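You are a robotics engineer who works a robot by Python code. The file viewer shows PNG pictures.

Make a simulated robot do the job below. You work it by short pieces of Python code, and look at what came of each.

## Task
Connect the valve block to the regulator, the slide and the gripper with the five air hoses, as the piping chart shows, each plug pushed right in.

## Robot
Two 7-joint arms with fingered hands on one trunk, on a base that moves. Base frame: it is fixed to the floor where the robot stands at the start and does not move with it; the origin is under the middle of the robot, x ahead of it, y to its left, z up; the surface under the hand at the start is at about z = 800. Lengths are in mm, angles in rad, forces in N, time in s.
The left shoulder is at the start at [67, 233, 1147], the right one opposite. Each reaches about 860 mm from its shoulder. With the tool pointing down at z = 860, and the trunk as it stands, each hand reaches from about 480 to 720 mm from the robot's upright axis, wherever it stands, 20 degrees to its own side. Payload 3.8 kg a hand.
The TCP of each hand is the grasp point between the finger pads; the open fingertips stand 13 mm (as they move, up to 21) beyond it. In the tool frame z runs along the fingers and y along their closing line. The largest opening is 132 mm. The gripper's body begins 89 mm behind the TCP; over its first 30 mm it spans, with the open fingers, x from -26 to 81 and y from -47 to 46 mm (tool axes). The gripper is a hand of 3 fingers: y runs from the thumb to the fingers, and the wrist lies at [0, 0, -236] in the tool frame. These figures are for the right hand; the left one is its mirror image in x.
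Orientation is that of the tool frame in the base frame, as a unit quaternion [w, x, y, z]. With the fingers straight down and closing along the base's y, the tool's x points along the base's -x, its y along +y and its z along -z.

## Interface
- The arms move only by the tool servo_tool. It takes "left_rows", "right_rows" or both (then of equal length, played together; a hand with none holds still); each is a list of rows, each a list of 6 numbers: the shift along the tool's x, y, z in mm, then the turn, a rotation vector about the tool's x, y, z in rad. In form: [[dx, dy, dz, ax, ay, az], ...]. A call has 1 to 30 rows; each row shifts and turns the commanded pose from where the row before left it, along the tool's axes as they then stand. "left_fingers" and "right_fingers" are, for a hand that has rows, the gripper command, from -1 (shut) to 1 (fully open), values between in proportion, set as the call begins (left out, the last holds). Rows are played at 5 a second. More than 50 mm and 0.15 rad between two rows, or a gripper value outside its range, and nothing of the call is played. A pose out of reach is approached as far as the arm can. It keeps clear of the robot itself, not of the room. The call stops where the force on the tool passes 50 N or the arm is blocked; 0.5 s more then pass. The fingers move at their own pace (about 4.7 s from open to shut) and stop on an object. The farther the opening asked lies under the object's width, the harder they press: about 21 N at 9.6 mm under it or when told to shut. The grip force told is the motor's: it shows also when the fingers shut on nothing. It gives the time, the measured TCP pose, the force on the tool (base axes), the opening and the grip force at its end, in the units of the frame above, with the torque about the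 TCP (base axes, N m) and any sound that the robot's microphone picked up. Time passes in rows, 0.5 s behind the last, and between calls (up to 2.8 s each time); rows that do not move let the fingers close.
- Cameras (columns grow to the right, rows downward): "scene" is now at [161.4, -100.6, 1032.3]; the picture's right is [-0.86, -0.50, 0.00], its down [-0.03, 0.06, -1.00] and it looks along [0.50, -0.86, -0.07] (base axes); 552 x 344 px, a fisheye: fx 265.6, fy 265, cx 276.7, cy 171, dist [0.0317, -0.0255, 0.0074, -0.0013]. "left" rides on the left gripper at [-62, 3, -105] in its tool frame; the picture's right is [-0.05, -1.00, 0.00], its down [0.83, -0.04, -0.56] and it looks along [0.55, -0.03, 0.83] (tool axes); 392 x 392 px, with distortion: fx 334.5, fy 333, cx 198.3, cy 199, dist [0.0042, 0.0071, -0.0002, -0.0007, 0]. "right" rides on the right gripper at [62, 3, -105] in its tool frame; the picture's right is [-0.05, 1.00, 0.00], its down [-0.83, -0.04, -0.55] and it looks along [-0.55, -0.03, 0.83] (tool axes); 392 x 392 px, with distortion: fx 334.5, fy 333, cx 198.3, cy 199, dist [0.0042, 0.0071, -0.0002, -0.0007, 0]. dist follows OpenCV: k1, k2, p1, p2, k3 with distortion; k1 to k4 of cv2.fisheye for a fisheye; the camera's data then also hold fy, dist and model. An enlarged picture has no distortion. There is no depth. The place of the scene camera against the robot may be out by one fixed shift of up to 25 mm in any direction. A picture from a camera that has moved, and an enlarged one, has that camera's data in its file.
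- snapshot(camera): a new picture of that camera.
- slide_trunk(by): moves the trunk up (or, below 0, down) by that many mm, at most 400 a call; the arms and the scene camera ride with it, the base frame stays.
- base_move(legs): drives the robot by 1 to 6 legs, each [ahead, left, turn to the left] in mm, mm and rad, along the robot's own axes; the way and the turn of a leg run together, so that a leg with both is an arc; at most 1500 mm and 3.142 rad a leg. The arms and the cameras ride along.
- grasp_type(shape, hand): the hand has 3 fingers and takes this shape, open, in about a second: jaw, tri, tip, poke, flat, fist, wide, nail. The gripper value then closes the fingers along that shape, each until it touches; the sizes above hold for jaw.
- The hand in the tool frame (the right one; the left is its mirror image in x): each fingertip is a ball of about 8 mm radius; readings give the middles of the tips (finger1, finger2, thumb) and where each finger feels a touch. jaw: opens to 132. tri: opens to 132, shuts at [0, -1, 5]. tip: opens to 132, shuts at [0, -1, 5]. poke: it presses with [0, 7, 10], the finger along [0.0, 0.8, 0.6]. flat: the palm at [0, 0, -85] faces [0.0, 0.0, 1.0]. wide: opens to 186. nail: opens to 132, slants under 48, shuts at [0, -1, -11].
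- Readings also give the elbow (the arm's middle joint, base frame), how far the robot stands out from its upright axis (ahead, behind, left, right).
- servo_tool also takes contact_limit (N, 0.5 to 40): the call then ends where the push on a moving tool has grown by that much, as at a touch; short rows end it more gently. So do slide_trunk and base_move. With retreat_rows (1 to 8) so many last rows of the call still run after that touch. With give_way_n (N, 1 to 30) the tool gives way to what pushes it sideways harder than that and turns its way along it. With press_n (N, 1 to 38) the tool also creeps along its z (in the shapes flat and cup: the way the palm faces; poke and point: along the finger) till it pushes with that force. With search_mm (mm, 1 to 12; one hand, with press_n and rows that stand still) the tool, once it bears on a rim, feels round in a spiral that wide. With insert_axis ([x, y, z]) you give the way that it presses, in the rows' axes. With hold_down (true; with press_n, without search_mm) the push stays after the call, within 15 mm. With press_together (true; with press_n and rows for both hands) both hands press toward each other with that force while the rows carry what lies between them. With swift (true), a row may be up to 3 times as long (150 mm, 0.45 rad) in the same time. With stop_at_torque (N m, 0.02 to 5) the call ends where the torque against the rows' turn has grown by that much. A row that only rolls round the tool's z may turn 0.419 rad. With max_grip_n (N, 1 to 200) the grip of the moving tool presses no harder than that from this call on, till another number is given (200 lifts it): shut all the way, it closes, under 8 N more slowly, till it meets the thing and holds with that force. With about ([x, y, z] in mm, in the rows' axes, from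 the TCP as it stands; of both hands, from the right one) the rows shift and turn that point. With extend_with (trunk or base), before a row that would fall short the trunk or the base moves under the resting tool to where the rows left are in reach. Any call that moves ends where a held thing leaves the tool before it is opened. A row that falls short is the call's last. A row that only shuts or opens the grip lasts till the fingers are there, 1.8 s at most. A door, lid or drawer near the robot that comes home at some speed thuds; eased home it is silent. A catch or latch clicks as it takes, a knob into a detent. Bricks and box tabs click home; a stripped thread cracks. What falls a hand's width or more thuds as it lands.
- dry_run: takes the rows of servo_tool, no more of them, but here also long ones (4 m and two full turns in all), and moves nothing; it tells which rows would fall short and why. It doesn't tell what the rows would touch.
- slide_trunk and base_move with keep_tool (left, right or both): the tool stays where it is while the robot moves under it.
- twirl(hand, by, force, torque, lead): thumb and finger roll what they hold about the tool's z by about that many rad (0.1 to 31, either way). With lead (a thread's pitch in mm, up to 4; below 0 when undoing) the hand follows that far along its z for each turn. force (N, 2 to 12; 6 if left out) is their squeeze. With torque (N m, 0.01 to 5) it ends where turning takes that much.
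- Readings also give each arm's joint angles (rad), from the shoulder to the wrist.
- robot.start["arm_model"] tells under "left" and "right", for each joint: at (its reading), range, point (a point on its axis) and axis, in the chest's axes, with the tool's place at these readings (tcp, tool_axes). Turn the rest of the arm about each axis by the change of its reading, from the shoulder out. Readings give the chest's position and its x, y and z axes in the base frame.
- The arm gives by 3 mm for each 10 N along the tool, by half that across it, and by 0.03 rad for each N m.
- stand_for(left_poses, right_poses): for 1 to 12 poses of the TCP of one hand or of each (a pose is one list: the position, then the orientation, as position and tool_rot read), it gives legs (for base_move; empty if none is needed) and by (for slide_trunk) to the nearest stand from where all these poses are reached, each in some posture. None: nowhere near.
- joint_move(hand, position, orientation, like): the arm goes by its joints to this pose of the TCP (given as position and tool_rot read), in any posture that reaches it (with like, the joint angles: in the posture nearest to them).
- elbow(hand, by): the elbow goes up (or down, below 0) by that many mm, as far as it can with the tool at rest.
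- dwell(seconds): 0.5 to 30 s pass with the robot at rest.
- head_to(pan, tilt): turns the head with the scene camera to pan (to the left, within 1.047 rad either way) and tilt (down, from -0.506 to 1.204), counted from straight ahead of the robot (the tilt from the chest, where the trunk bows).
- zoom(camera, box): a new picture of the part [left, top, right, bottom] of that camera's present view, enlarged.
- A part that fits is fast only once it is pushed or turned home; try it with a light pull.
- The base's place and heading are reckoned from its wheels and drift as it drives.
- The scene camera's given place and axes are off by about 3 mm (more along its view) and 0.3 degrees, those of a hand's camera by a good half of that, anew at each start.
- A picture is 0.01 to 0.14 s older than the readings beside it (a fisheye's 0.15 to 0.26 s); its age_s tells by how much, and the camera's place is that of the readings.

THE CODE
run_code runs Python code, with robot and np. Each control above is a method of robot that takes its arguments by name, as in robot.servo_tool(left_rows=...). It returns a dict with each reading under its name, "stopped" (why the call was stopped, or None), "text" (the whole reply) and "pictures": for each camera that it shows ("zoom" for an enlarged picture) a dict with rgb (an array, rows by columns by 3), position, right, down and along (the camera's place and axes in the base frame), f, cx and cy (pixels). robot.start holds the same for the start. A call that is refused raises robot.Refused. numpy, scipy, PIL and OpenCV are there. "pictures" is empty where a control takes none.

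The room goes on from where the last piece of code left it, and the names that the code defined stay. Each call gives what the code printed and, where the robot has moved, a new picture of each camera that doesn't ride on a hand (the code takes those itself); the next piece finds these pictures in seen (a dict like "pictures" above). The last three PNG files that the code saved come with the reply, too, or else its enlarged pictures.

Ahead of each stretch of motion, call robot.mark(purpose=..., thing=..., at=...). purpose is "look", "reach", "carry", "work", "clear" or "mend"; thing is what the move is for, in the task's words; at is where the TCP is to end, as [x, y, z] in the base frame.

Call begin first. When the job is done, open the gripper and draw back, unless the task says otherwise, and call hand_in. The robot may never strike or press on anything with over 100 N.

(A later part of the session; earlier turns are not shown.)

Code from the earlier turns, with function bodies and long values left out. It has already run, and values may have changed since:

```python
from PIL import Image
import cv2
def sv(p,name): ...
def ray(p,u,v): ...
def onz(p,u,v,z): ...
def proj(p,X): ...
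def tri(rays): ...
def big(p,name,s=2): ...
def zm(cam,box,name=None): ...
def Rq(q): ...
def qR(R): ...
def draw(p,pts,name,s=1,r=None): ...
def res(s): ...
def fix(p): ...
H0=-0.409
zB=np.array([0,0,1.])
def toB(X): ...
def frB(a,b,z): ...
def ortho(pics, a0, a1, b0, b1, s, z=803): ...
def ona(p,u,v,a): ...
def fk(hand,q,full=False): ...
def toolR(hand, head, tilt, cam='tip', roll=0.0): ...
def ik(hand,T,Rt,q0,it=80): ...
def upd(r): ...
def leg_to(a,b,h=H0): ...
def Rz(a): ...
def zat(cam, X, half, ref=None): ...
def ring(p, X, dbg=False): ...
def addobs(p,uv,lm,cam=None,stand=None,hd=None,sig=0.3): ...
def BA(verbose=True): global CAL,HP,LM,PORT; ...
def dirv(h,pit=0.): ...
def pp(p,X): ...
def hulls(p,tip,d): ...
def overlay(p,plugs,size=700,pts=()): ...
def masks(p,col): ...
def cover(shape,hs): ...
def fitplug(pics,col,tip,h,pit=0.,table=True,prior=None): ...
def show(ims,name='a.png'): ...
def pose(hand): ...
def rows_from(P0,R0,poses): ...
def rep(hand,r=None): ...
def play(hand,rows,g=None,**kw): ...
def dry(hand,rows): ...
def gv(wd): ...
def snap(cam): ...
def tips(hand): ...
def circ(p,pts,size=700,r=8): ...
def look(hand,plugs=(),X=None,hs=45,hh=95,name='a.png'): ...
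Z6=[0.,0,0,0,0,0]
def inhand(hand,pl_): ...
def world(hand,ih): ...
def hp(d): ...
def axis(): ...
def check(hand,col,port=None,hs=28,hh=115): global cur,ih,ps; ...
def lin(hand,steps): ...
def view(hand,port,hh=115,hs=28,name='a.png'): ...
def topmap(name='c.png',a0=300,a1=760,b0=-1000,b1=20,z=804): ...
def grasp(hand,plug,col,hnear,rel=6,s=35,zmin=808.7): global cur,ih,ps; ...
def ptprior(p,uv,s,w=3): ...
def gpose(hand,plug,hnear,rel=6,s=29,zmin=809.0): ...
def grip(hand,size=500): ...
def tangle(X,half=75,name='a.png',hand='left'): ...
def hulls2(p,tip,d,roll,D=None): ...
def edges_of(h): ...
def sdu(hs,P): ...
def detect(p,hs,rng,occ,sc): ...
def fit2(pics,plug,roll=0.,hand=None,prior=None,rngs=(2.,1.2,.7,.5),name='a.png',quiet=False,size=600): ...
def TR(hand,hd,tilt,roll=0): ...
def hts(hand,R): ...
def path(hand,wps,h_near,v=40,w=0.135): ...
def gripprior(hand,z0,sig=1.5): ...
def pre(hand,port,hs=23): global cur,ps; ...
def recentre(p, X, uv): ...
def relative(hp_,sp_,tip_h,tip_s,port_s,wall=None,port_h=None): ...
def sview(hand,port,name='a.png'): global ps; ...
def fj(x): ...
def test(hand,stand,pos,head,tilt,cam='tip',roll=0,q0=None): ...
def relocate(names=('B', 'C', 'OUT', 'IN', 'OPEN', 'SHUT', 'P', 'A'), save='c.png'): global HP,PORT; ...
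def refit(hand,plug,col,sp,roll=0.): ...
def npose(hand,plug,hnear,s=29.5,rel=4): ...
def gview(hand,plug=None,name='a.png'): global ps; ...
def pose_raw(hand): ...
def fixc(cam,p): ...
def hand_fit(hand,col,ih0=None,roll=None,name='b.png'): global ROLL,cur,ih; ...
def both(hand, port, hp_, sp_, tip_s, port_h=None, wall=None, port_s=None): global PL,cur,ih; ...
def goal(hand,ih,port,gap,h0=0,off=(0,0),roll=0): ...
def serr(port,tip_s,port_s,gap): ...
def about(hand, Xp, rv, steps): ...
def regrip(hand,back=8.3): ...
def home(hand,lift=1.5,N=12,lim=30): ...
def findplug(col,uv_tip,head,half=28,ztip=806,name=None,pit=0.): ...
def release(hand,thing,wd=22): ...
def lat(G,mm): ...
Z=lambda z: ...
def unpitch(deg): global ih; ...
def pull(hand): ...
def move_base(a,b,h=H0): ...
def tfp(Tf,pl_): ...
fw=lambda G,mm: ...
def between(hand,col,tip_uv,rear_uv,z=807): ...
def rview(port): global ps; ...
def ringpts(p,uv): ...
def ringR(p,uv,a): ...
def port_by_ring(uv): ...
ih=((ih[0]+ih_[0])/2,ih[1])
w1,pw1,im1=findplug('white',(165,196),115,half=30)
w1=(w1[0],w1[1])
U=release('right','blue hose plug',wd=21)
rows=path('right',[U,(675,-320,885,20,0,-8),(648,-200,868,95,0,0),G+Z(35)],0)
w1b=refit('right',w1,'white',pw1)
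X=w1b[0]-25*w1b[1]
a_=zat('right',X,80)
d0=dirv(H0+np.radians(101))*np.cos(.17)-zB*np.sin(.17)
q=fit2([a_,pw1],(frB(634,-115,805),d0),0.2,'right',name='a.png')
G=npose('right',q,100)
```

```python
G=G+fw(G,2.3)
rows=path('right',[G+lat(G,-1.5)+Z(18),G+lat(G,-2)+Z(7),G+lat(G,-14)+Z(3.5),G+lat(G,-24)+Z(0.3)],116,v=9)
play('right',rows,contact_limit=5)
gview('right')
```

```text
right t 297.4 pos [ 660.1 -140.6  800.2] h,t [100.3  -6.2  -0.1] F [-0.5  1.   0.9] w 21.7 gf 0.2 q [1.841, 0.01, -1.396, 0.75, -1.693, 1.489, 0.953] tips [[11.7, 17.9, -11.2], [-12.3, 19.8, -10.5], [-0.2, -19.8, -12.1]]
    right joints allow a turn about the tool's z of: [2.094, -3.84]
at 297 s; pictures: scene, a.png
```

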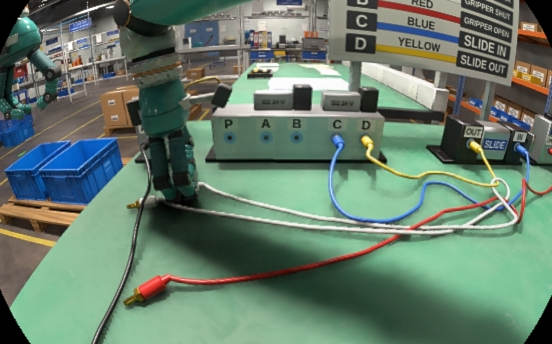

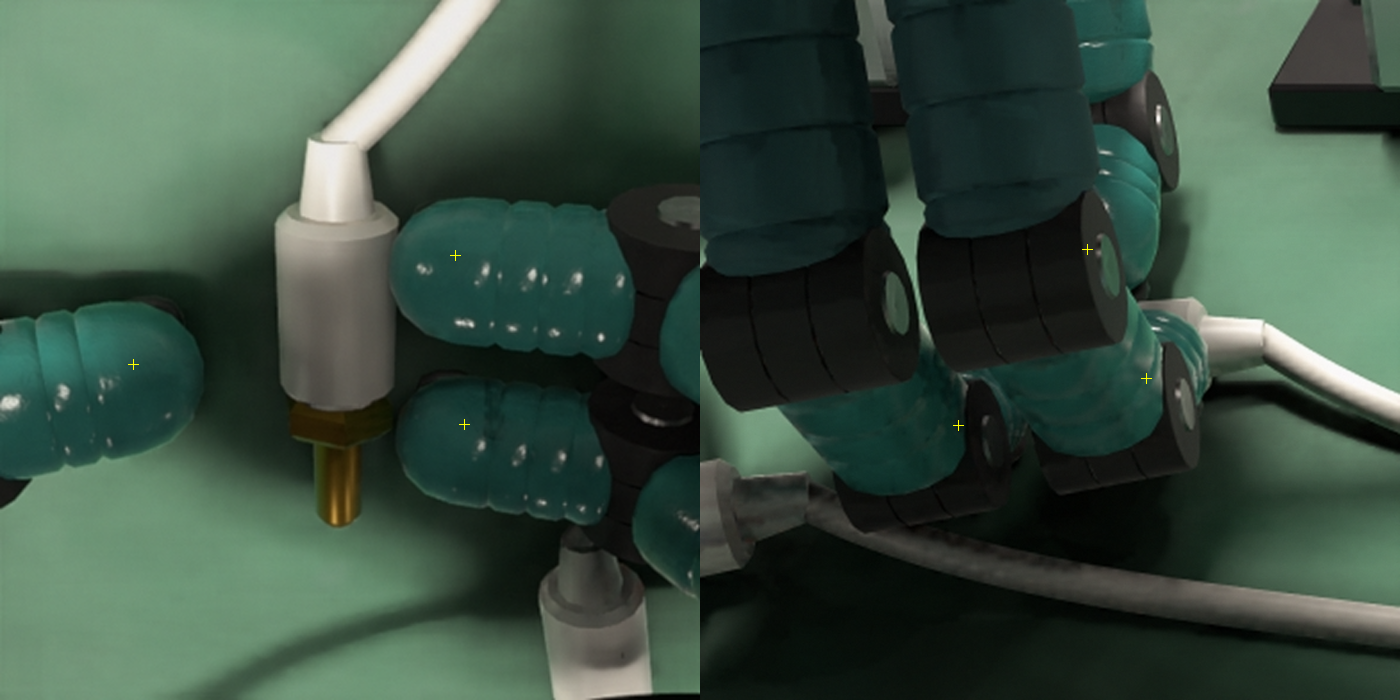

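```python
d=dirv(H0+np.radians(100))
play('right',lin('right',[-3.2*d-1.0*zB]),contact_limit=5)
play('right',[Z6]*3,-1,max_grip_n=11)
gview('right')
hand_fit('right','white',(np.array([-28,0,-14.]),np.array([-1,.02,.03])))
```

```text
right t 298.2 pos [ 662.3 -142.9  798.5] h,t [100.3  -6.3  -0.1] F [-0.9 -0.2 -0.3] w 21.7 gf 0.0 q [1.838, 0.021, -1.398, 0.766, -1.695, 1.487, 0.956] tips [[11.7, 17.9, -11.2], [-12.3, 19.8, -10.5], [-0.2, -19.8, -12.1]]
    right joints allow a turn about the tool's z of: [2.094, -3.84]
right t 299.8 pos [ 662.3 -143.1  798.4] h,t [100.2  -6.2  -0.2] F [-0.5 -0.6 -0.1] w 9.5 gf 10.5 q [1.838, 0.021, -1.398, 0.764, -1.695, 1.487, 0.956] tips [[12.2, 12.0, -11.2], [-11.9, 11.1, -11.2], [-0.2, -13.9, -12.3]]
    left_mean force: [0.1, 0.24, 0.01]
    right_mean force: [-0.03, -0.09, 0.13]
    right_touch: [[11.7, 6.0, -10.7], [-9.9, 5.8, -9.5], [0.2, -6.6, -12.0]]
    right joints allow a turn about the tool's z of: [2.094, -3.84]
in hand: tip [-25.3  -1.6 -10.6] dir [-0.999 -0.01   0.033]
fit 0.105 cam dev [-1.5  0.7  0.5]
at 300 s; pictures: scene, a.png, b.png
```

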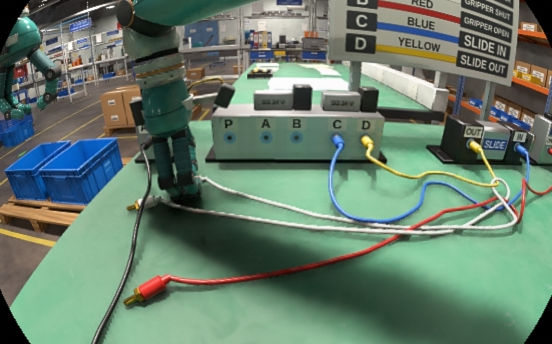

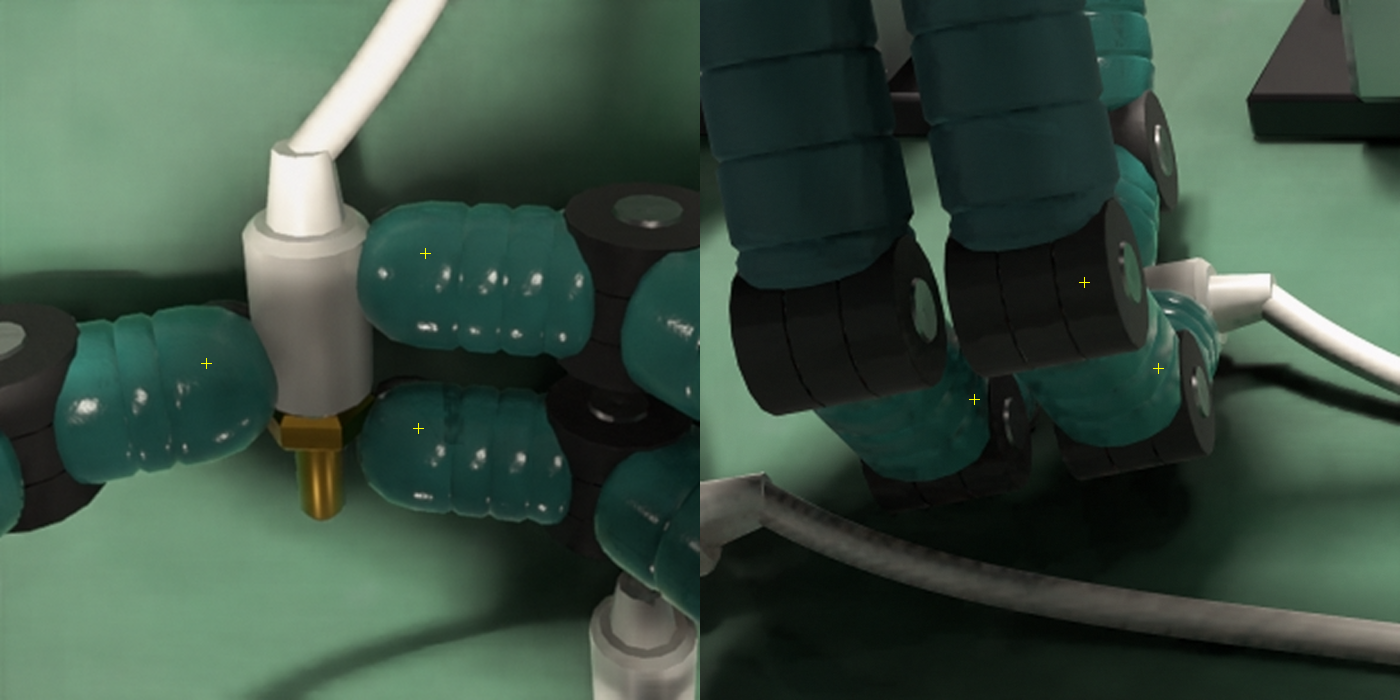

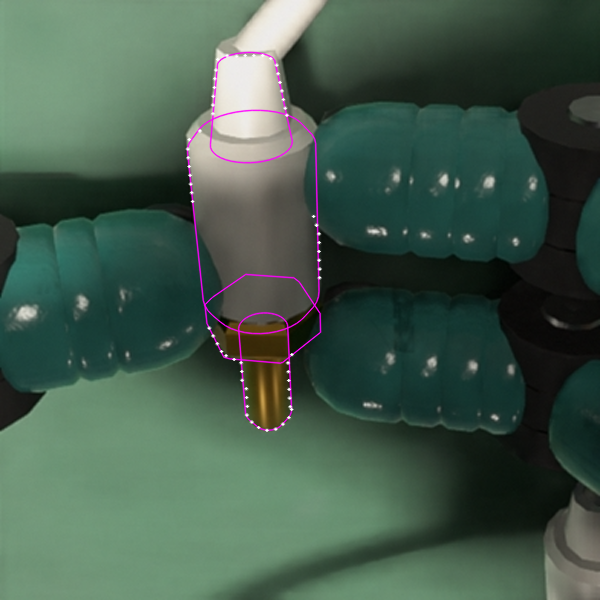

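```python
for st_ in [(140,-450),(140,-420),(125,-450),(140,-480)]:
    print(st_)
    print(' SHUT',test('right',st_,(712,-935,835),0,0,'rear',10),'|',test('right',st_,(712,-935,835),0,5,'rear',0),'|',test('right',st_,(685,-935,880),0,5,'rear',0))
    print(' r2',test('left',st_,(492,-150,797),140,0,'tip'))
    print(' w2',test('left',st_,(613,-100,798),107,-5,'tip'))
    print(' k2',test('left',st_,(393,-113,797),185,0,'tip'))
    for nm,b,ro in(('B',-290,0),('B',-290,-15),('A',-245,-18),('P',-190,-10)): print(' ',nm,test('left',st_,(712,b,836),0,5,'tip',ro))
```

```text
(140, -450)
 SHUT [ 1.54  1.26 -1.43  0.86 -1.16  1.35  1.45] err 0.000 margin 0.65 | [ 1.53  1.36 -1.41  1.16 -1.4   1.22  1.7 ] err 0.000 margin 0.79 | [ 1.58  1.5  -1.4   1.34 -1.39  1.27  1.76] err 0.000 margin 0.73
 r2 [ 1.27  1.55 -1.27  2.29 -1.78  1.21  1.97] err 0.000 margin 0.23
 w2 [ 1.38  1.46 -1.31  1.78 -1.54  1.14  0.93] err 0.000 margin 0.73
 k2 [ 0.76  1.84 -0.95  2.51 -1.91  1.06  2.77] err 0.065 margin 0.00
  B [ 1.79  0.92 -1.54  1.49 -1.56  1.25 -0.61] err 0.000 margin 0.76
  B [ 1.65  1.04 -1.39  1.51 -1.44  1.1  -0.77] err 0.000 margin 0.90
  A [ 1.58  1.14 -1.35  1.5  -1.37  1.08 -0.91] err 0.000 margin 0.92
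  P [ 1.61  1.19 -1.39  1.49 -1.43  1.16 -0.93] err 0.000 margin 0.85
(140, -420)
 SHUT [ 1.53  1.22 -1.42  0.69 -1.14  1.4   1.32] err 0.000 margin 0.61 | [ 1.51  1.36 -1.4   1.06 -1.36  1.23  1.6 ] err 0.000 margin 0.78 | [ 1.56  1.5  -1.39  1.25 -1.37  1.28  1.66] err 0.000 margin 0.73
 r2 [ 1.32  1.47 -1.3   2.3  -1.81  1.25  2.07] err 0.000 margin 0.21
 w2 [ 1.42  1.41 -1.34  1.82 -1.57  1.15  1.03] err 0.000 margin 0.69
 k2 [ 0.56  1.66 -0.66  2.51 -1.93  1.26  2.85] err 0.106 margin 0.00
  B [ 1.82  0.85 -1.55  1.46 -1.56  1.25 -0.57] err 0.000 margin 0.76
  B [ 1.68  0.98 -1.41  1.5  -1.46  1.1  -0.7 ] err 0.000 margin 0.91
  A [ 1.61  1.09 -1.36  1.51 -1.39  1.08 -0.84] err 0.000 margin 0.93
  P [ 1.64  1.14 -1.41  1.51 -1.45  1.15 -0.86] err 0.000 margin 0.85
(125, -450)
 SHUT [ 1.56  1.19 -1.43  0.72 -1.15  1.39  1.39] err 0.000 margin 0.62 | [ 1.55  1.31 -1.42  1.07 -1.38  1.23  1.66] err 0.000 margin 0.78 | [ 1.6   1.45 -1.41  1.26 -1.38  1.29  1.73] err 0.000 margin 0.72
 r2 [ 1.31  1.53 -1.3   2.23 -1.76  1.21  1.94] err 0.000 margin 0.28
 w2 [ 1.4   1.42 -1.33  1.72 -1.52  1.15  0.91] err 0.000 margin 0.79
 k2 [ 0.8   1.8  -0.96  2.51 -1.87  1.09  2.75] err 0.000 margin 0.01
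  B [ 1.8   0.89 -1.55  1.41 -1.54  1.25 -0.66] err 0.000 margin 0.76
  B [ 1.66  1.01 -1.4   1.43 -1.42  1.11 -0.81] err 0.000 margin 0.89
  A [ 1.6   1.1  -1.35  1.42 -1.35  1.1  -0.96] err 0.000 margin 0.91
  P [ 1.63  1.15 -1.4   1.41 -1.42  1.17 -0.98] err 0.000 margin 0.84
(140, -480)
 SHUT [ 1.55  1.28 -1.43  0.99 -1.18  1.32  1.56] err 0.000 margin 0.69 | [ 1.55  1.36 -1.42  1.25 -1.42  1.21  1.8 ] err 0.000 margin 0.80 | [ 1.6   1.49 -1.41  1.42 -1.41  1.27  1.86] err 0.000 margin 0.74
 r2 [ 1.21  1.63 -1.24  2.26 -1.75  1.17  1.86] err 0.000 margin 0.25
 w2 [ 1.34  1.5  -1.29  1.74 -1.5   1.14  0.84] err 0.000 margin 0.78
 k2 [ 0.87  1.94 -1.13  2.51 -1.87  0.94  2.65] err 0.000 margin 0.01
  B [ 1.78  0.99 -1.54  1.51 -1.56  1.24 -0.66] err 0.000 margin 0.77
  B [ 1.63  1.1  -1.38  1.51 -1.42  1.11 -0.83] err 0.000 margin 0.90
  A [ 1.56  1.19 -1.34  1.48 -1.33  1.09 -0.99] err 0.000 margin 0.91
  P [ 1.59  1.23 -1.38  1.47 -1.41  1.16 -1.01] err 0.000 margin 0.85
at 300 s; pictures: none, as the robot has not moved
```

```python
k2p,pk2,imk=findplug('black',frB(375,-125,807),185,half=45) if False else (None,None,None)
for st_ in [(100,-480),(90,-500),(100,-510),(110,-500)]:
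    print(st_)
    print(' SHUT',test('right',st_,(716,-935,835),0,0,'rear',12),'|',test('right',st_,(716,-935,835),0,5,'rear',12))
    print(' r2',test('left',st_,(492,-150,797),140,0,'tip'))
    print(' w2',test('left',st_,(613,-100,798),107,-5,'tip'))
    print(' k2',test('left',st_,(397,-120,797),185,0,'tip'),test('left',st_,(397,-120,797),185,-5,'tip'))
    for nm,b,ro in(('B',-290,-10),('A',-245,-18),('P',-190,-10)): print(' ',nm,test('left',st_,(716,b,836),0,3,'tip',ro))
```

```text
(100, -480)
 SHUT [ 1.6   1.02 -1.43  0.47 -1.14  1.45  1.33] err 0.000 margin 0.43 | [ 1.56  1.16 -1.39  0.75 -1.15  1.3   1.44] err 0.000 margin 0.71
 r2 [ 1.32  1.55 -1.31  2.12 -1.7   1.19  1.79] err 0.000 margin 0.39
 w2 [ 1.46  1.4  -1.39  1.56 -1.45  1.14  0.76] err 0.000 margin 0.86
 k2 [ 0.95  1.82 -1.09  2.39 -1.79  1.05  2.61] err 0.000 margin 0.12 [ 0.83  1.85 -1.01  2.45 -1.92  0.98  2.7 ] err 0.000 margin 0.06
  B [ 1.71  0.93 -1.44  1.22 -1.38  1.21 -0.95] err 0.000 margin 0.79
  A [ 1.62  1.04 -1.36  1.18 -1.25  1.18 -1.15] err 0.000 margin 0.83
  P [ 1.64  1.08 -1.41  1.16 -1.33  1.23 -1.17] err 0.000 margin 0.77
(90, -500)
 SHUT [ 1.62  0.97 -1.43  0.45 -1.14  1.45  1.35] err 0.000 margin 0.42 | [ 1.58  1.12 -1.4   0.75 -1.16  1.3   1.48] err 0.000 margin 0.71
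 r2 [ 1.31  1.57 -1.3   2.06 -1.67  1.17  1.71] err 0.000 margin 0.45
 w2 [ 1.45  1.39 -1.39  1.48 -1.41  1.15  0.68] err 0.000 margin 0.85
 k2 [ 0.98  1.84 -1.14  2.33 -1.74  1.02  2.52] err 0.000 margin 0.18 [ 0.9   1.89 -1.1   2.39 -1.87  0.93  2.61] err 0.000 margin 0.12
  B [ 1.7   0.94 -1.44  1.15 -1.36  1.23 -1.02] err 0.000 margin 0.78
  A [ 1.62  1.03 -1.36  1.09 -1.22  1.21 -1.23] err 0.000 margin 0.80
  P [ 1.64  1.06 -1.41  1.06 -1.3   1.25 -1.26] err 0.000 margin 0.75
(100, -510)
 SHUT [ 1.61  1.07 -1.44  0.68 -1.14  1.39  1.47] err 0.000 margin 0.62 | [ 1.57  1.18 -1.4   0.88 -1.17  1.26  1.56] err 0.000 margin 0.75
 r2 [ 1.27  1.61 -1.28  2.08 -1.67  1.16  1.69] err 0.000 margin 0.43
 w2 [ 1.43  1.43 -1.38  1.51 -1.41  1.15  0.67] err 0.000 margin 0.86
 k2 [ 0.96  1.89 -1.15  2.34 -1.74  0.97  2.49] err 0.000 margin 0.17 [ 0.91  1.93 -1.15  2.4  -1.87  0.88  2.58] err 0.000 margin 0.11
  B [ 1.69  0.98 -1.43  1.21 -1.37  1.22 -1.01] err 0.000 margin 0.79
  A [ 1.6   1.08 -1.35  1.15 -1.22  1.2  -1.23] err 0.000 margin 0.81
  P [ 1.63  1.11 -1.4   1.12 -1.31  1.25 -1.25] err 0.000 margin 0.76
(110, -500)
 SHUT [ 1.59  1.12 -1.44  0.74 -1.14  1.37  1.48] err 0.000 margin 0.63 | [ 1.55  1.22 -1.39  0.93 -1.17  1.25  1.56] err 0.000 margin 0.75
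 r2 [ 1.26  1.62 -1.27  2.13 -1.69  1.16  1.74] err 0.000 margin 0.38
 w2 [ 1.42  1.45 -1.38  1.57 -1.43  1.14  0.72] err 0.000 margin 0.87
 k2 [ 0.94  1.89 -1.14  2.39 -1.77  0.98  2.55] err 0.000 margin 0.12 [ 0.89  1.93 -1.14  2.45 -1.92  0.89  2.64] err 0.000 margin 0.06
  B [ 1.69  1.   -1.43  1.28 -1.39  1.21 -0.95] err 0.000 margin 0.80
  A [ 1.59  1.1  -1.35  1.22 -1.24  1.18 -1.17] err 0.000 margin 0.83
  P [ 1.62  1.13 -1.4   1.2  -1.32  1.23 -1.19] err 0.000 margin 0.78
at 300 s; pictures: none, as the robot has not moved
```

```python
robot.mark(purpose='carry',thing='white hose plug to GRIPPER SHUT',at=list(frB(685,-935,835)))
rows=path('right',[(660,-145,815,100,-6,0),(625,-185,855,90,-3,0),(580,-290,890,70,0,0)],100,v=30)
dry('right',rows)
play('right',rows)
gview('right')
hand_fit('right','white',ih)
```

```text
8 every row is in reach
right fingertips at the last pose, as now bent (base frame): [[400.0, -497.0, 901.0], [417.0, -480.0, 901.0], [427.0, -506.0, 903.0]]
right t 301.7 pos [ 581.2 -290.2  890.2] h,t [70.1  0.2  0.4] F [ 0.3 -0.7 -0.3] w 7.7 gf 10.9 q [1.759, 0.71, -1.248, 1.831, -1.604, 1.573, 1.843] tips [[11.8, 10.5, -10.8], [-11.9, 11.1, -11.2], [0.0, -14.4, -12.3]]
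    right_touch: [[11.8, 5.1, -10.4], [-9.8, 4.3, -8.9], [0.0, -7.6, -11.3]]
    right joints allow a turn about the tool's z of: [1.222, -4.712]
in hand: tip [-23.7  -2.  -11.4] dir [-1.    -0.012 -0.004]
fit 0.047 cam dev [-0.9  0.7  1.1]
at 302 s; pictures: scene, a.png, b.png
```

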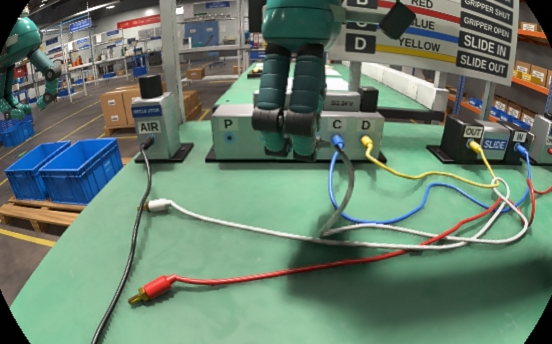

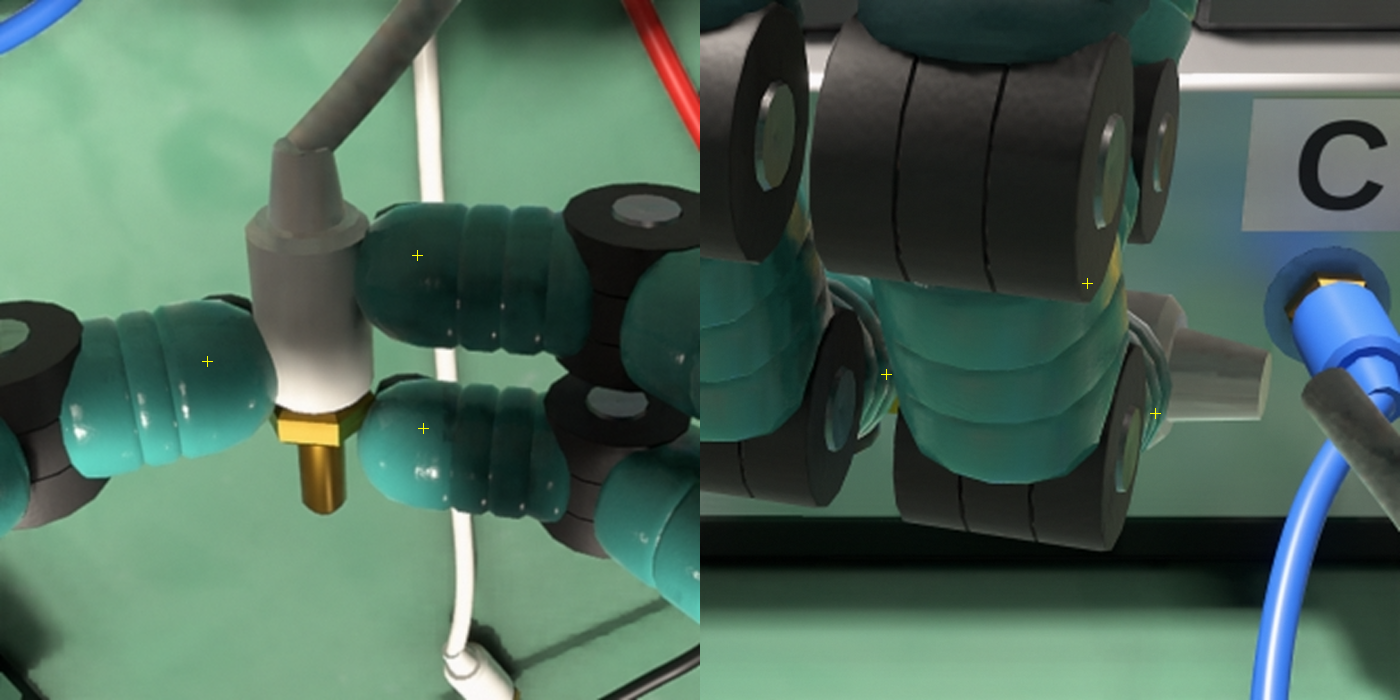

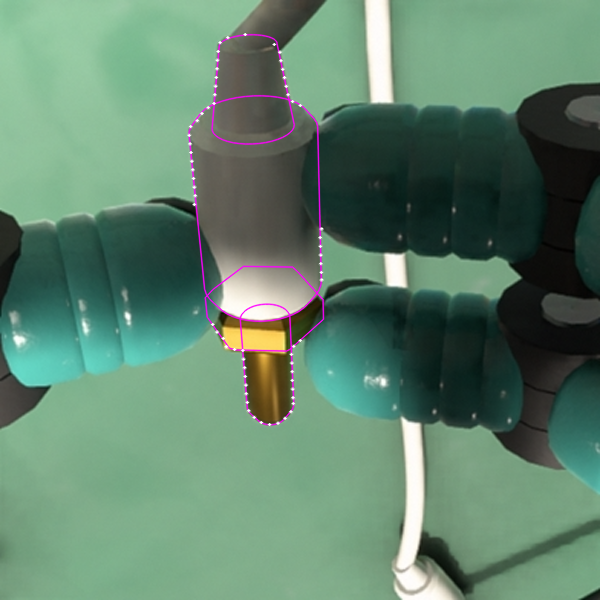

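```python
print(toB(pose('left')[0]))
r=move_base(105,-500);rep('right',r)
Tf=relocate(('B','A','P','SHUT'))
print({k:toB(v).round(1) for k,v in PORT.items()})
topmap('b.png',b0=-1100)
gview('right')
```

```text
[650.078 105.209 930.8  ]
stand [ 102. -500.    0.] -0.41
right t 304.2 pos [ 534.5 -520.1  890.8] h,t [70.2  0.1  0.5] F [-0.7  0.4  0.3] w 8.0 gf 11.1 q [1.759, 0.709, -1.248, 1.827, -1.602, 1.574, 1.84] tips [[11.8, 10.5, -10.8], [-11.9, 11.1, -11.2], [0.0, -14.4, -12.3]]
    right_touch: [[12.0, 4.7, -9.1], [-9.8, 5.0, -10.0], [0.5, -8.2, -9.4]]
drift [ 1.4 -9.9  0. ] [-1.   0.6] res 0.32 ['B', 'A', 'P', 'SHUT']
{'AIR': array([733.1, -71.1, 846.9]), 'P': array([ 732.3, -200.3,  846.9]), 'A': array([ 731.9, -255.2,  846.9]), 'B': array([ 731.7, -300.1,  846.9]), 'C': array([ 731.3, -359.8,  846.9]), 'D': array([ 731. , -404.8,  846.9]), 'OUT': array([ 729.7, -614. ,  846.9]), 'IN': array([ 728.9, -753.6,  846.9]), 'OPEN': array([ 728. , -888.3,  846.9]), 'SHUT': array([ 727.7, -943.1,  846.9])}
at 304 s; pictures: scene, c.png, b.png, a.png
```

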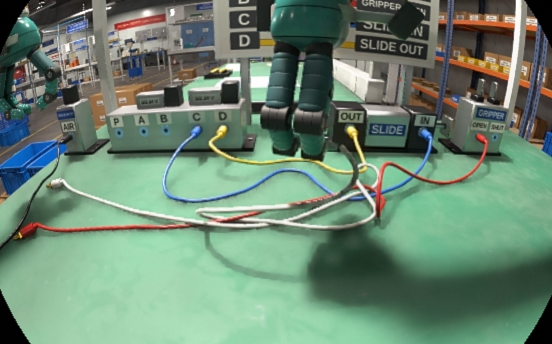

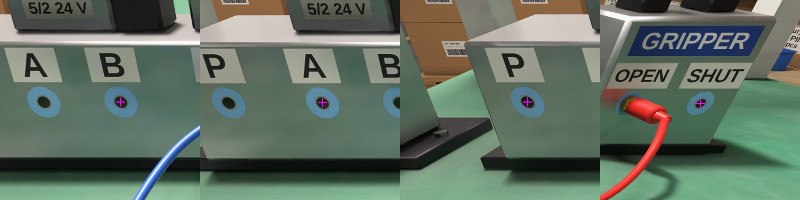

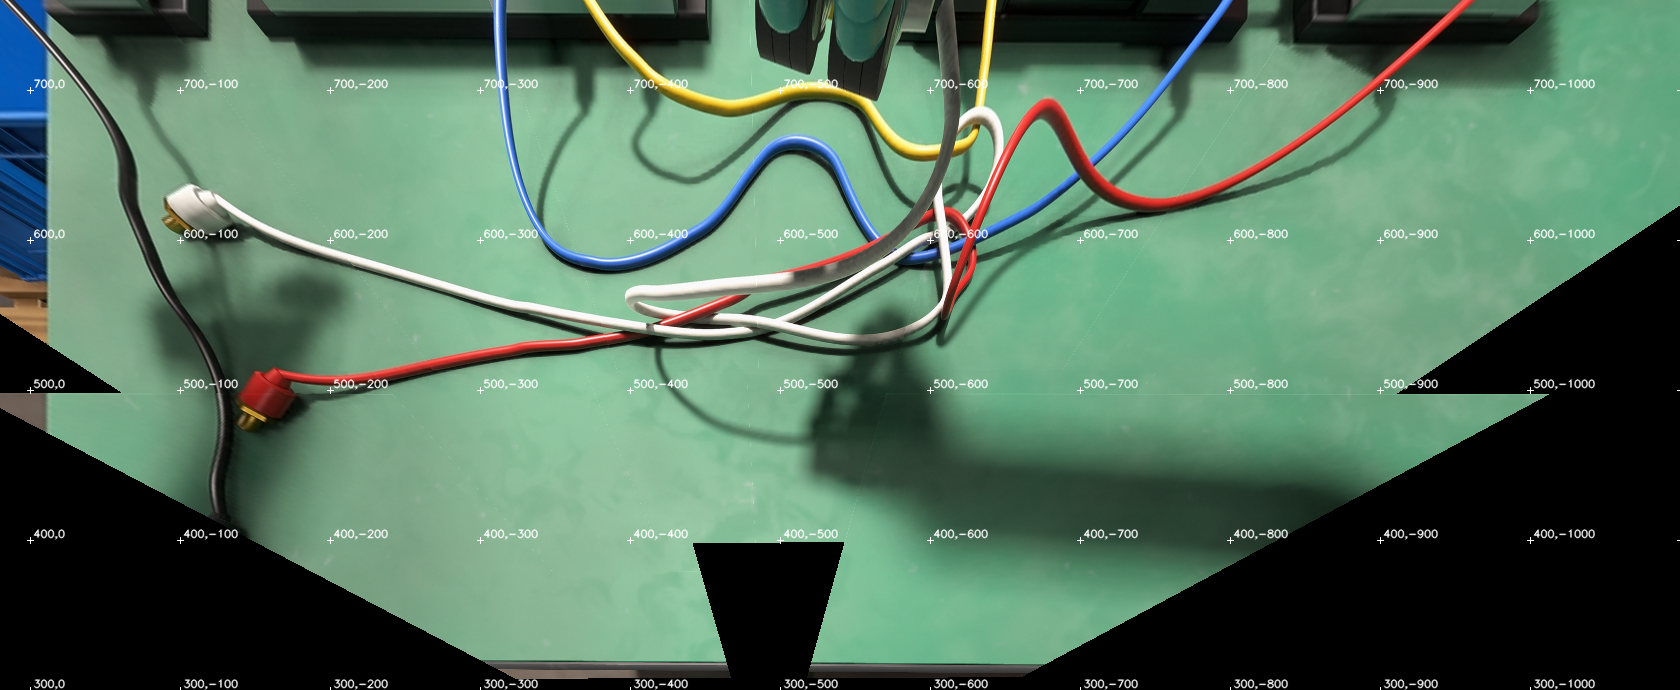

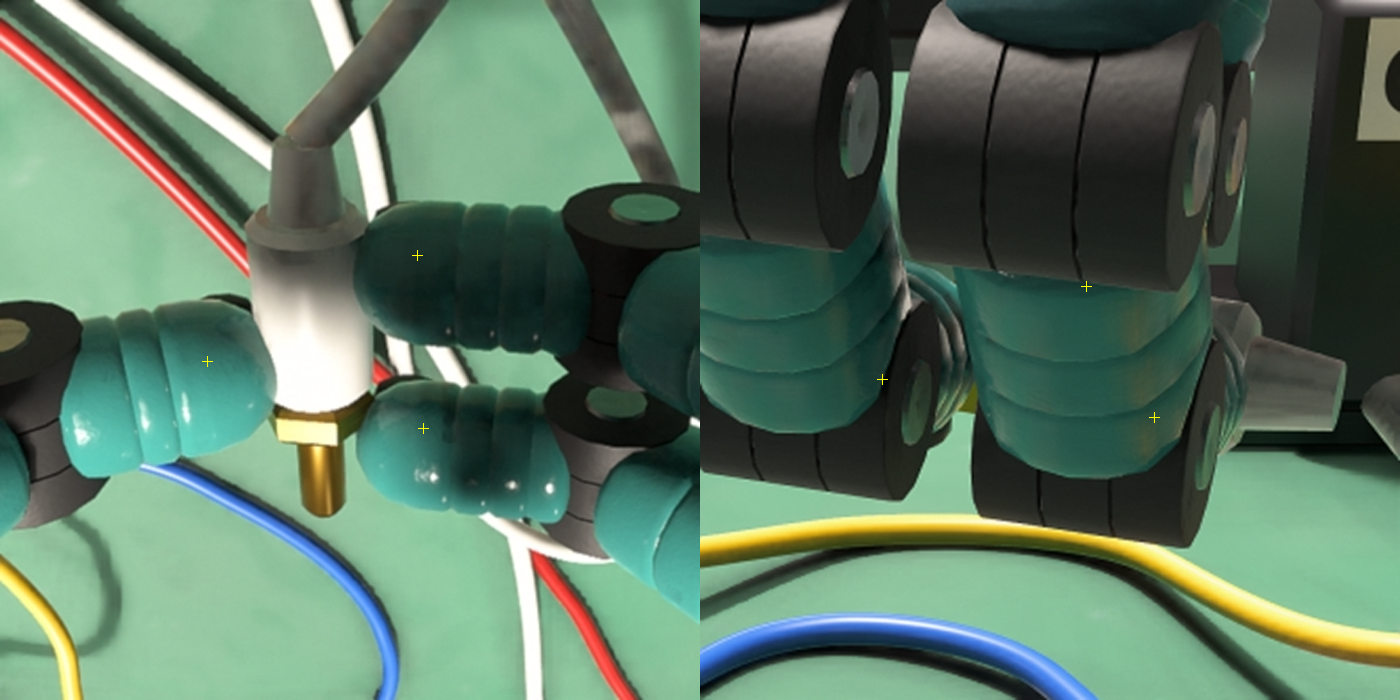

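```python
c=world('right',ih);X=c[0]-52*c[1]
show([zat('right',X,60)['rgb'],zat('scene',X,30)['rgb']])
```

```text
Traceback (most recent call last):
  File "code128", line 2, in <module>
    show([zat('right',X,60)['rgb'],zat('scene',X,30)['rgb']])
    ~~~~^^^^^^^^^^^^^^^^^^^^^^^^^^^^^^^^^^^^^^^^^^^^^^^^^^^^^
  File "code14", line 51, in show
    def show(ims,name='a.png'): Image.fromarray(np.hstack(ims)).save(name)
                                                ~~~~~~~~~^^^^^
ValueError: all the input array dimensions except for the concatenation axis must match exactly, but along dimension 0, the array at index 0 has size 392 and the array at index 1 has size 552
at 304 s; pictures: 779_zoom.png, 781_zoom.png
```

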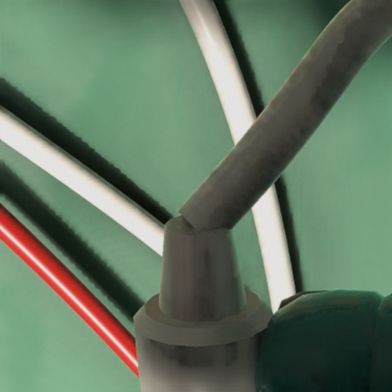

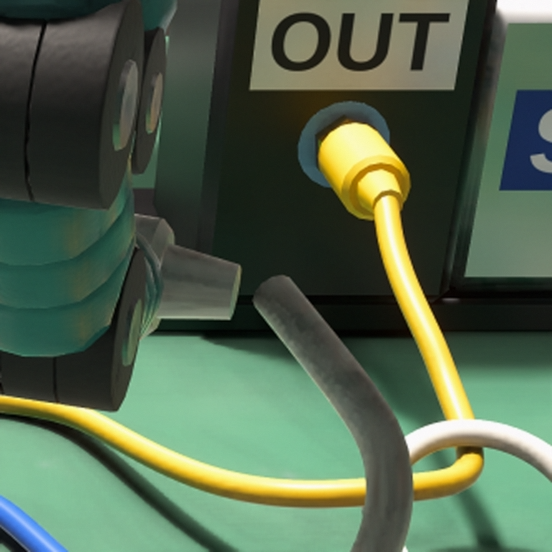

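```python
rows=path('right',[(520,-650,885,45,0,0),(535,-800,870,10,0,0)],70,v=30)
dry('right',rows)
play('right',rows)
gview('right');topmap('b.png',b0=-1100)
```

```text
11 every row is in reach
right fingertips at the last pose, as now bent (base frame): [[166.0, -933.0, 881.0], [189.0, -939.0, 881.0], [171.0, -960.0, 882.0]]
right t 306.8 pos [ 536.6 -799.   869. ] h,t [ 9.9 -0.1  0.2] F [ 0.   0.2 -0.1] w 7.9 gf 10.9 q [1.447, 1.48, -1.171, 2.047, -1.557, 1.4, 2.32] tips [[11.8, 10.5, -10.8], [-11.9, 11.1, -11.2], [0.0, -14.4, -12.3]]
    right_touch: [[11.9, 5.1, -8.2], [-10.9, 4.8, -9.5], [0.2, -8.3, -10.2]]
    right joints allow a turn about the tool's z of: [0.524, -5.236]
at 307 s; pictures: scene, a.png, b.png
```

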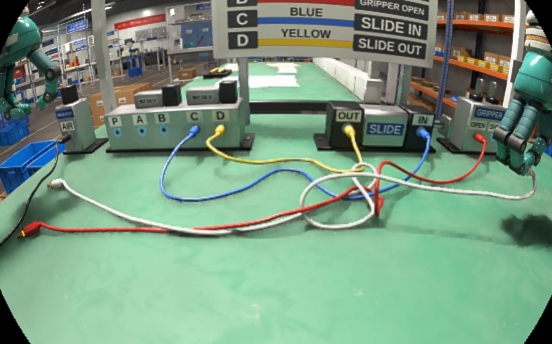

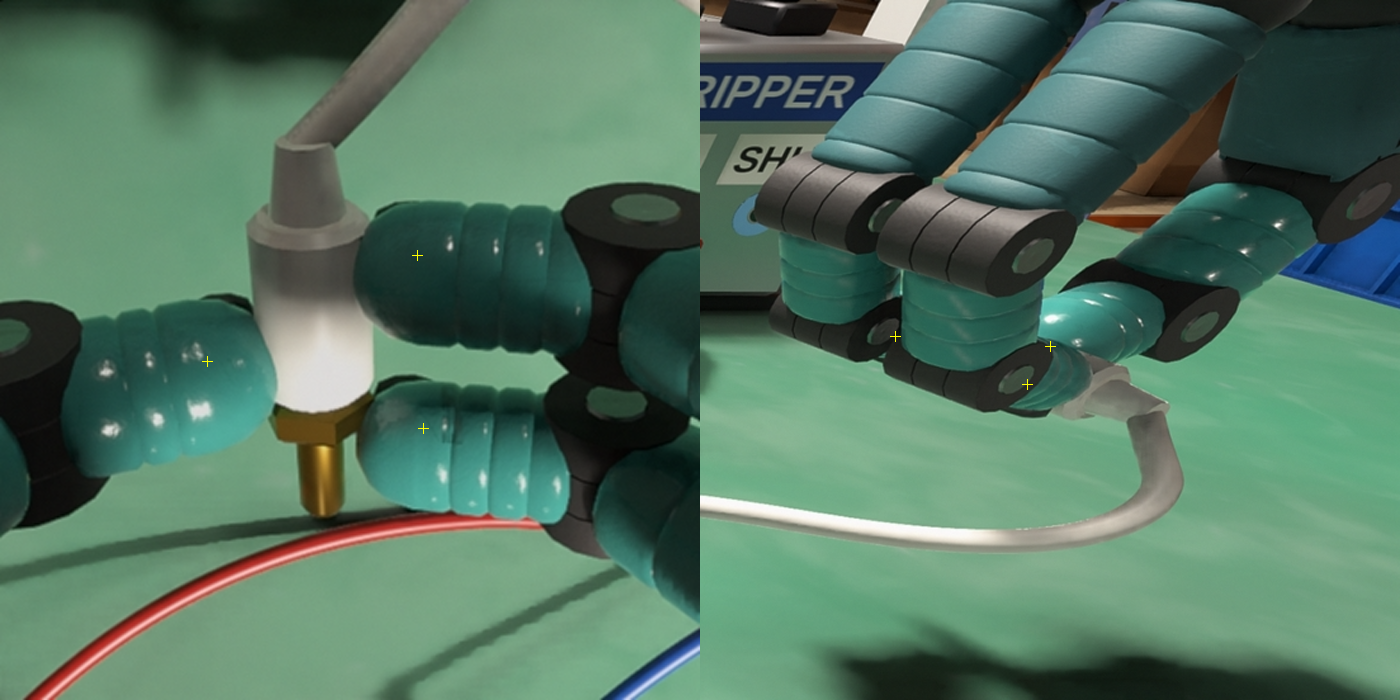

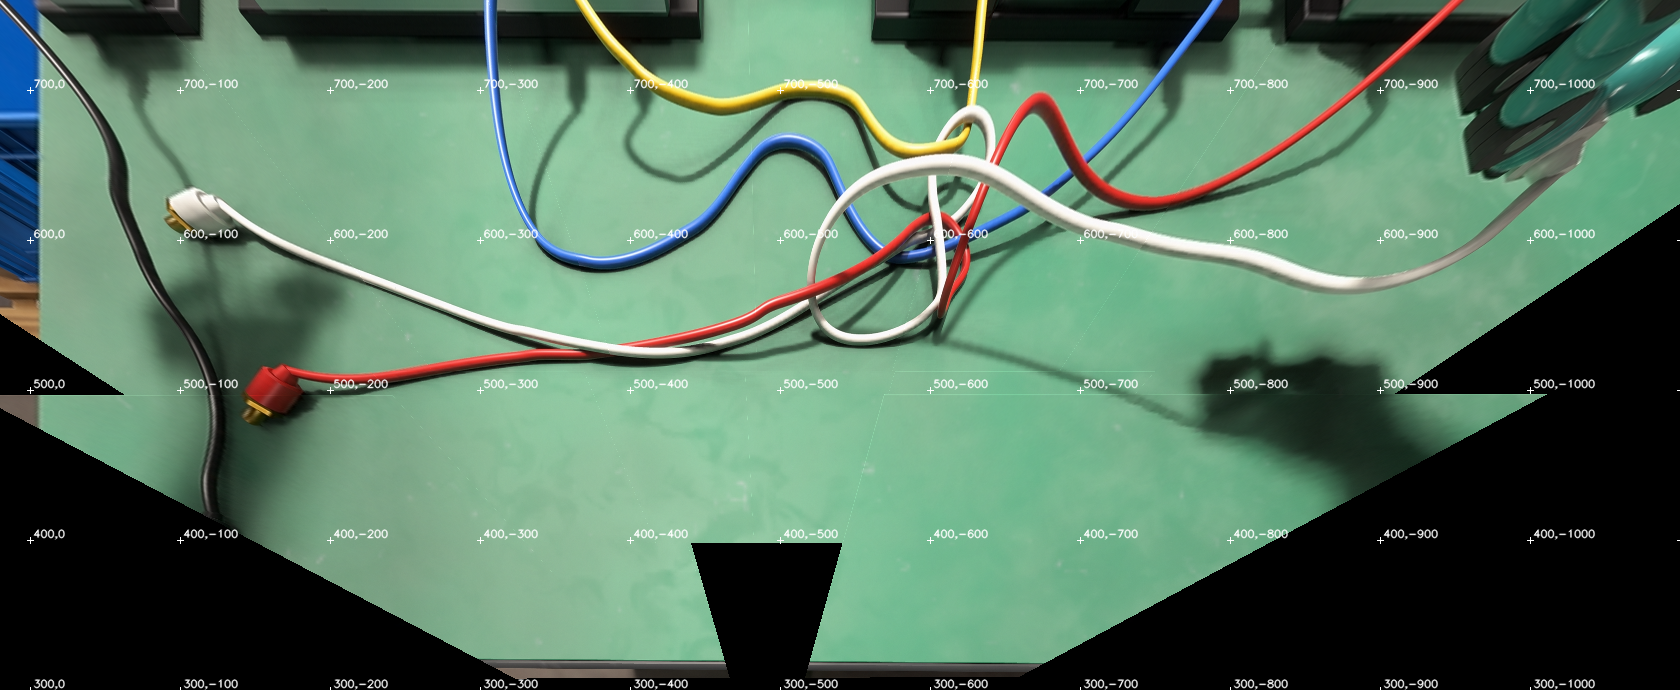

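```python
rows=path('right',[(572,-890,850,-12,0,0),(605,-940,806,-25,0,0)],10,v=30)
dry('right',rows)
play('right',rows)
robot.mark(purpose='mend',thing='white hose plug, grip too far forward',at=list(frB(600,-938,797)))
play('right',lin('right',[-3*zB]*3),contact_limit=3)
gview('right')
```

```text
7 every row is in reach
right fingertips at the last pose, as now bent (base frame): [[182.0, -1087.0, 819.0], [198.0, -1105.0, 819.0], [171.0, -1113.0, 820.0]]
right t 308.6 pos [ 606.2 -937.8  808.2] h,t [-24.6   0.2   0.1] F [0.3 0.8 0.2] w 8.0 gf 10.9 q [1.333, 1.464, -1.234, 1.536, -1.518, 1.253, 2.393] tips [[11.8, 10.5, -10.8], [-11.9, 11.1, -11.2], [0.0, -14.4, -12.3]]
    right_touch: [[12.0, 5.2, -10.0], [-9.6, 4.5, -10.3], [0.2, -7.9, -9.8]]
    right joints allow a turn about the tool's z of: [0.524, -5.411]
right t 309.6 pos [ 606.7 -940.3  798.1] h,t [-24.6   0.4  -0.1] F [-0.5 -0.   1.3] w 7.6 gf 11.0 q [1.319, 1.454, -1.239, 1.529, -1.529, 1.236, 2.391] tips [[11.8, 10.5, -10.8], [-11.9, 11.1, -11.2], [0.0, -14.4, -12.3]]
    right_touch: [[12.3, 5.3, -10.0], [-9.1, 5.1, -10.0], [-0.8, -7.5, -9.9]]
    right joints allow a turn about the tool's z of: [0.524, -5.411]
at 310 s; pictures: scene, a.png
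```

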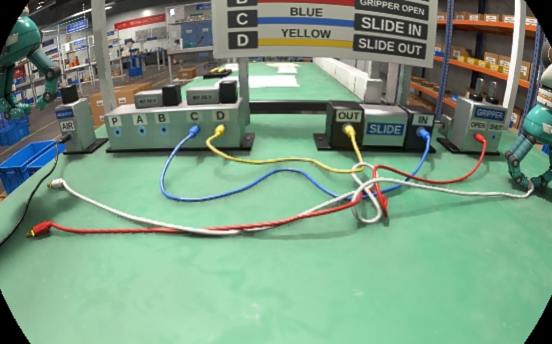

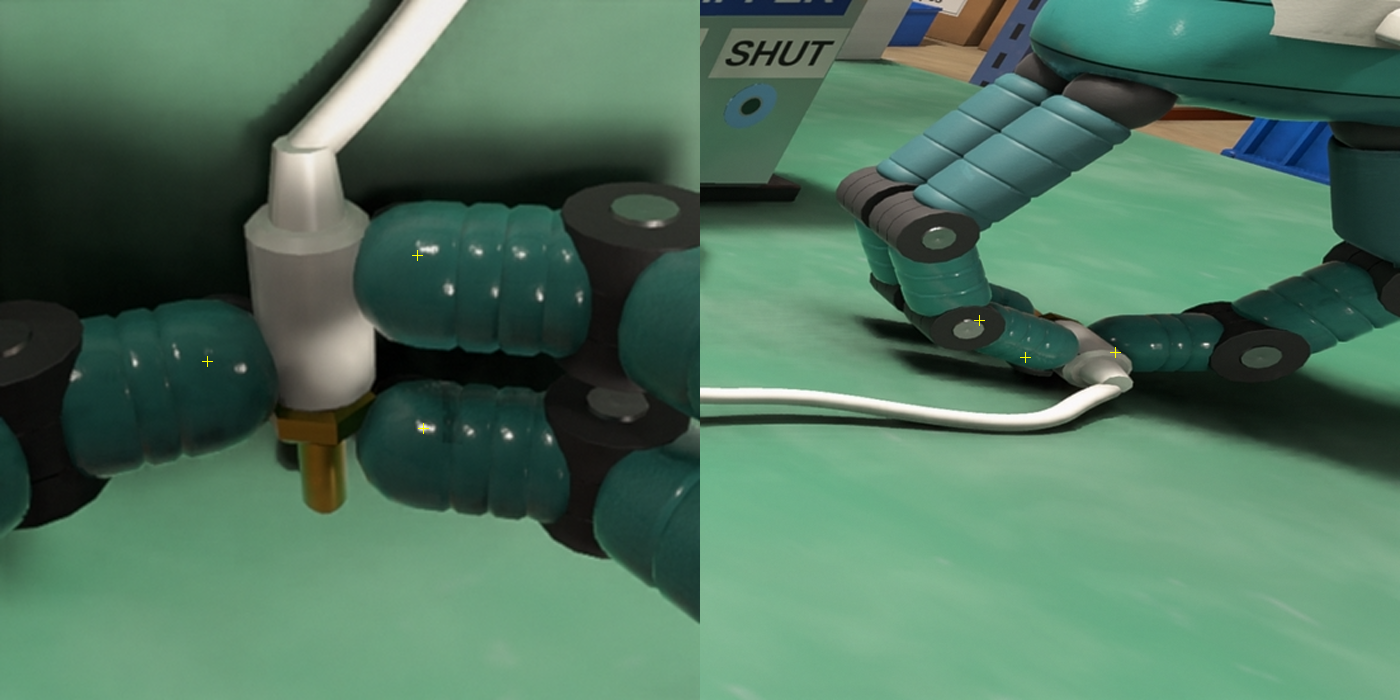

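```python
d=dirv(H0+np.radians(-24.6))
play('right',lin('right',[-.6*zB,0*d,0*d,0*d,-2.8*d,-2.8*d]),gv(20))
gview('right')
```

```text
right t 312.0 pos [ 601.  -938.   798.7] h,t [-24.5   0.4  -0.1] F [-0.8 -0.2  0.5] w 20.0 gf 0.1 q [1.312, 1.47, -1.237, 1.56, -1.532, 1.227, 2.41] tips [[12.2, 18.2, -12.2], [-12.0, 17.8, -10.6], [-0.3, -19.9, -11.6]]
    right joints allow a turn about the tool's z of: [0.524, -5.411]
at 312 s; pictures: scene, a.png
```

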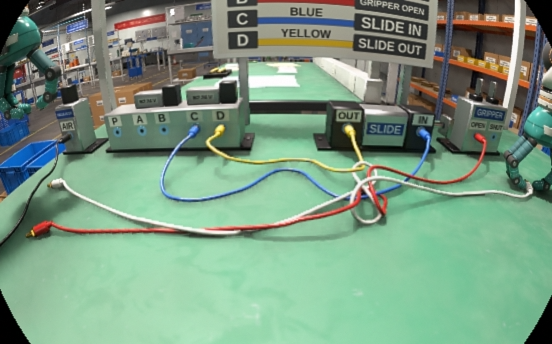

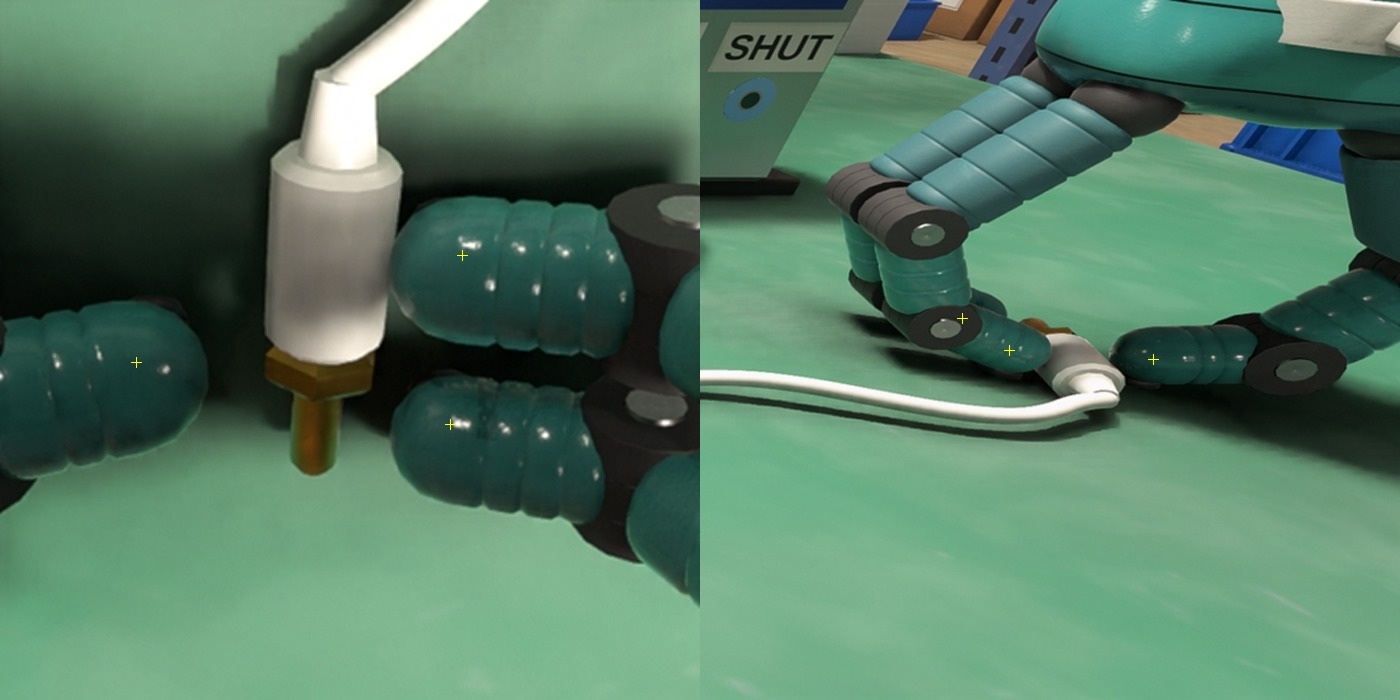

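```python
q,c=between('right','white',(313,470),(345,85))
P,R=pose('right');v=R@np.array([c[0],3.5,0]);v[2]=0
play('right',lin('right',[v/3+R[:,1]*1.0,v/3-R[:,1]*.5,v/3-R[:,1]*.5-.7*zB]),contact_limit=5)
gview('right')
```

```text
len 51.3
in hand: tip [-19.4   0.3  -8.2] dir [-0.993 -0.115  0.007]
grip point in tool [ 9.7  3.7 -8.4]
right t 313.0 pos [ 594.  -930.7  796.4] h,t [-24.5   0.4  -0.1] F [0.2 0.8 0.6] w 20.0 gf 0.1 q [1.307, 1.48, -1.239, 1.604, -1.543, 1.222, 2.443] tips [[12.2, 18.2, -12.2], [-12.0, 17.8, -10.6], [-1.1, -19.1, -11.9]]
    right joints allow a turn about the tool's z of: [0.524, -5.411]
at 313 s; pictures: scene, a.png
```

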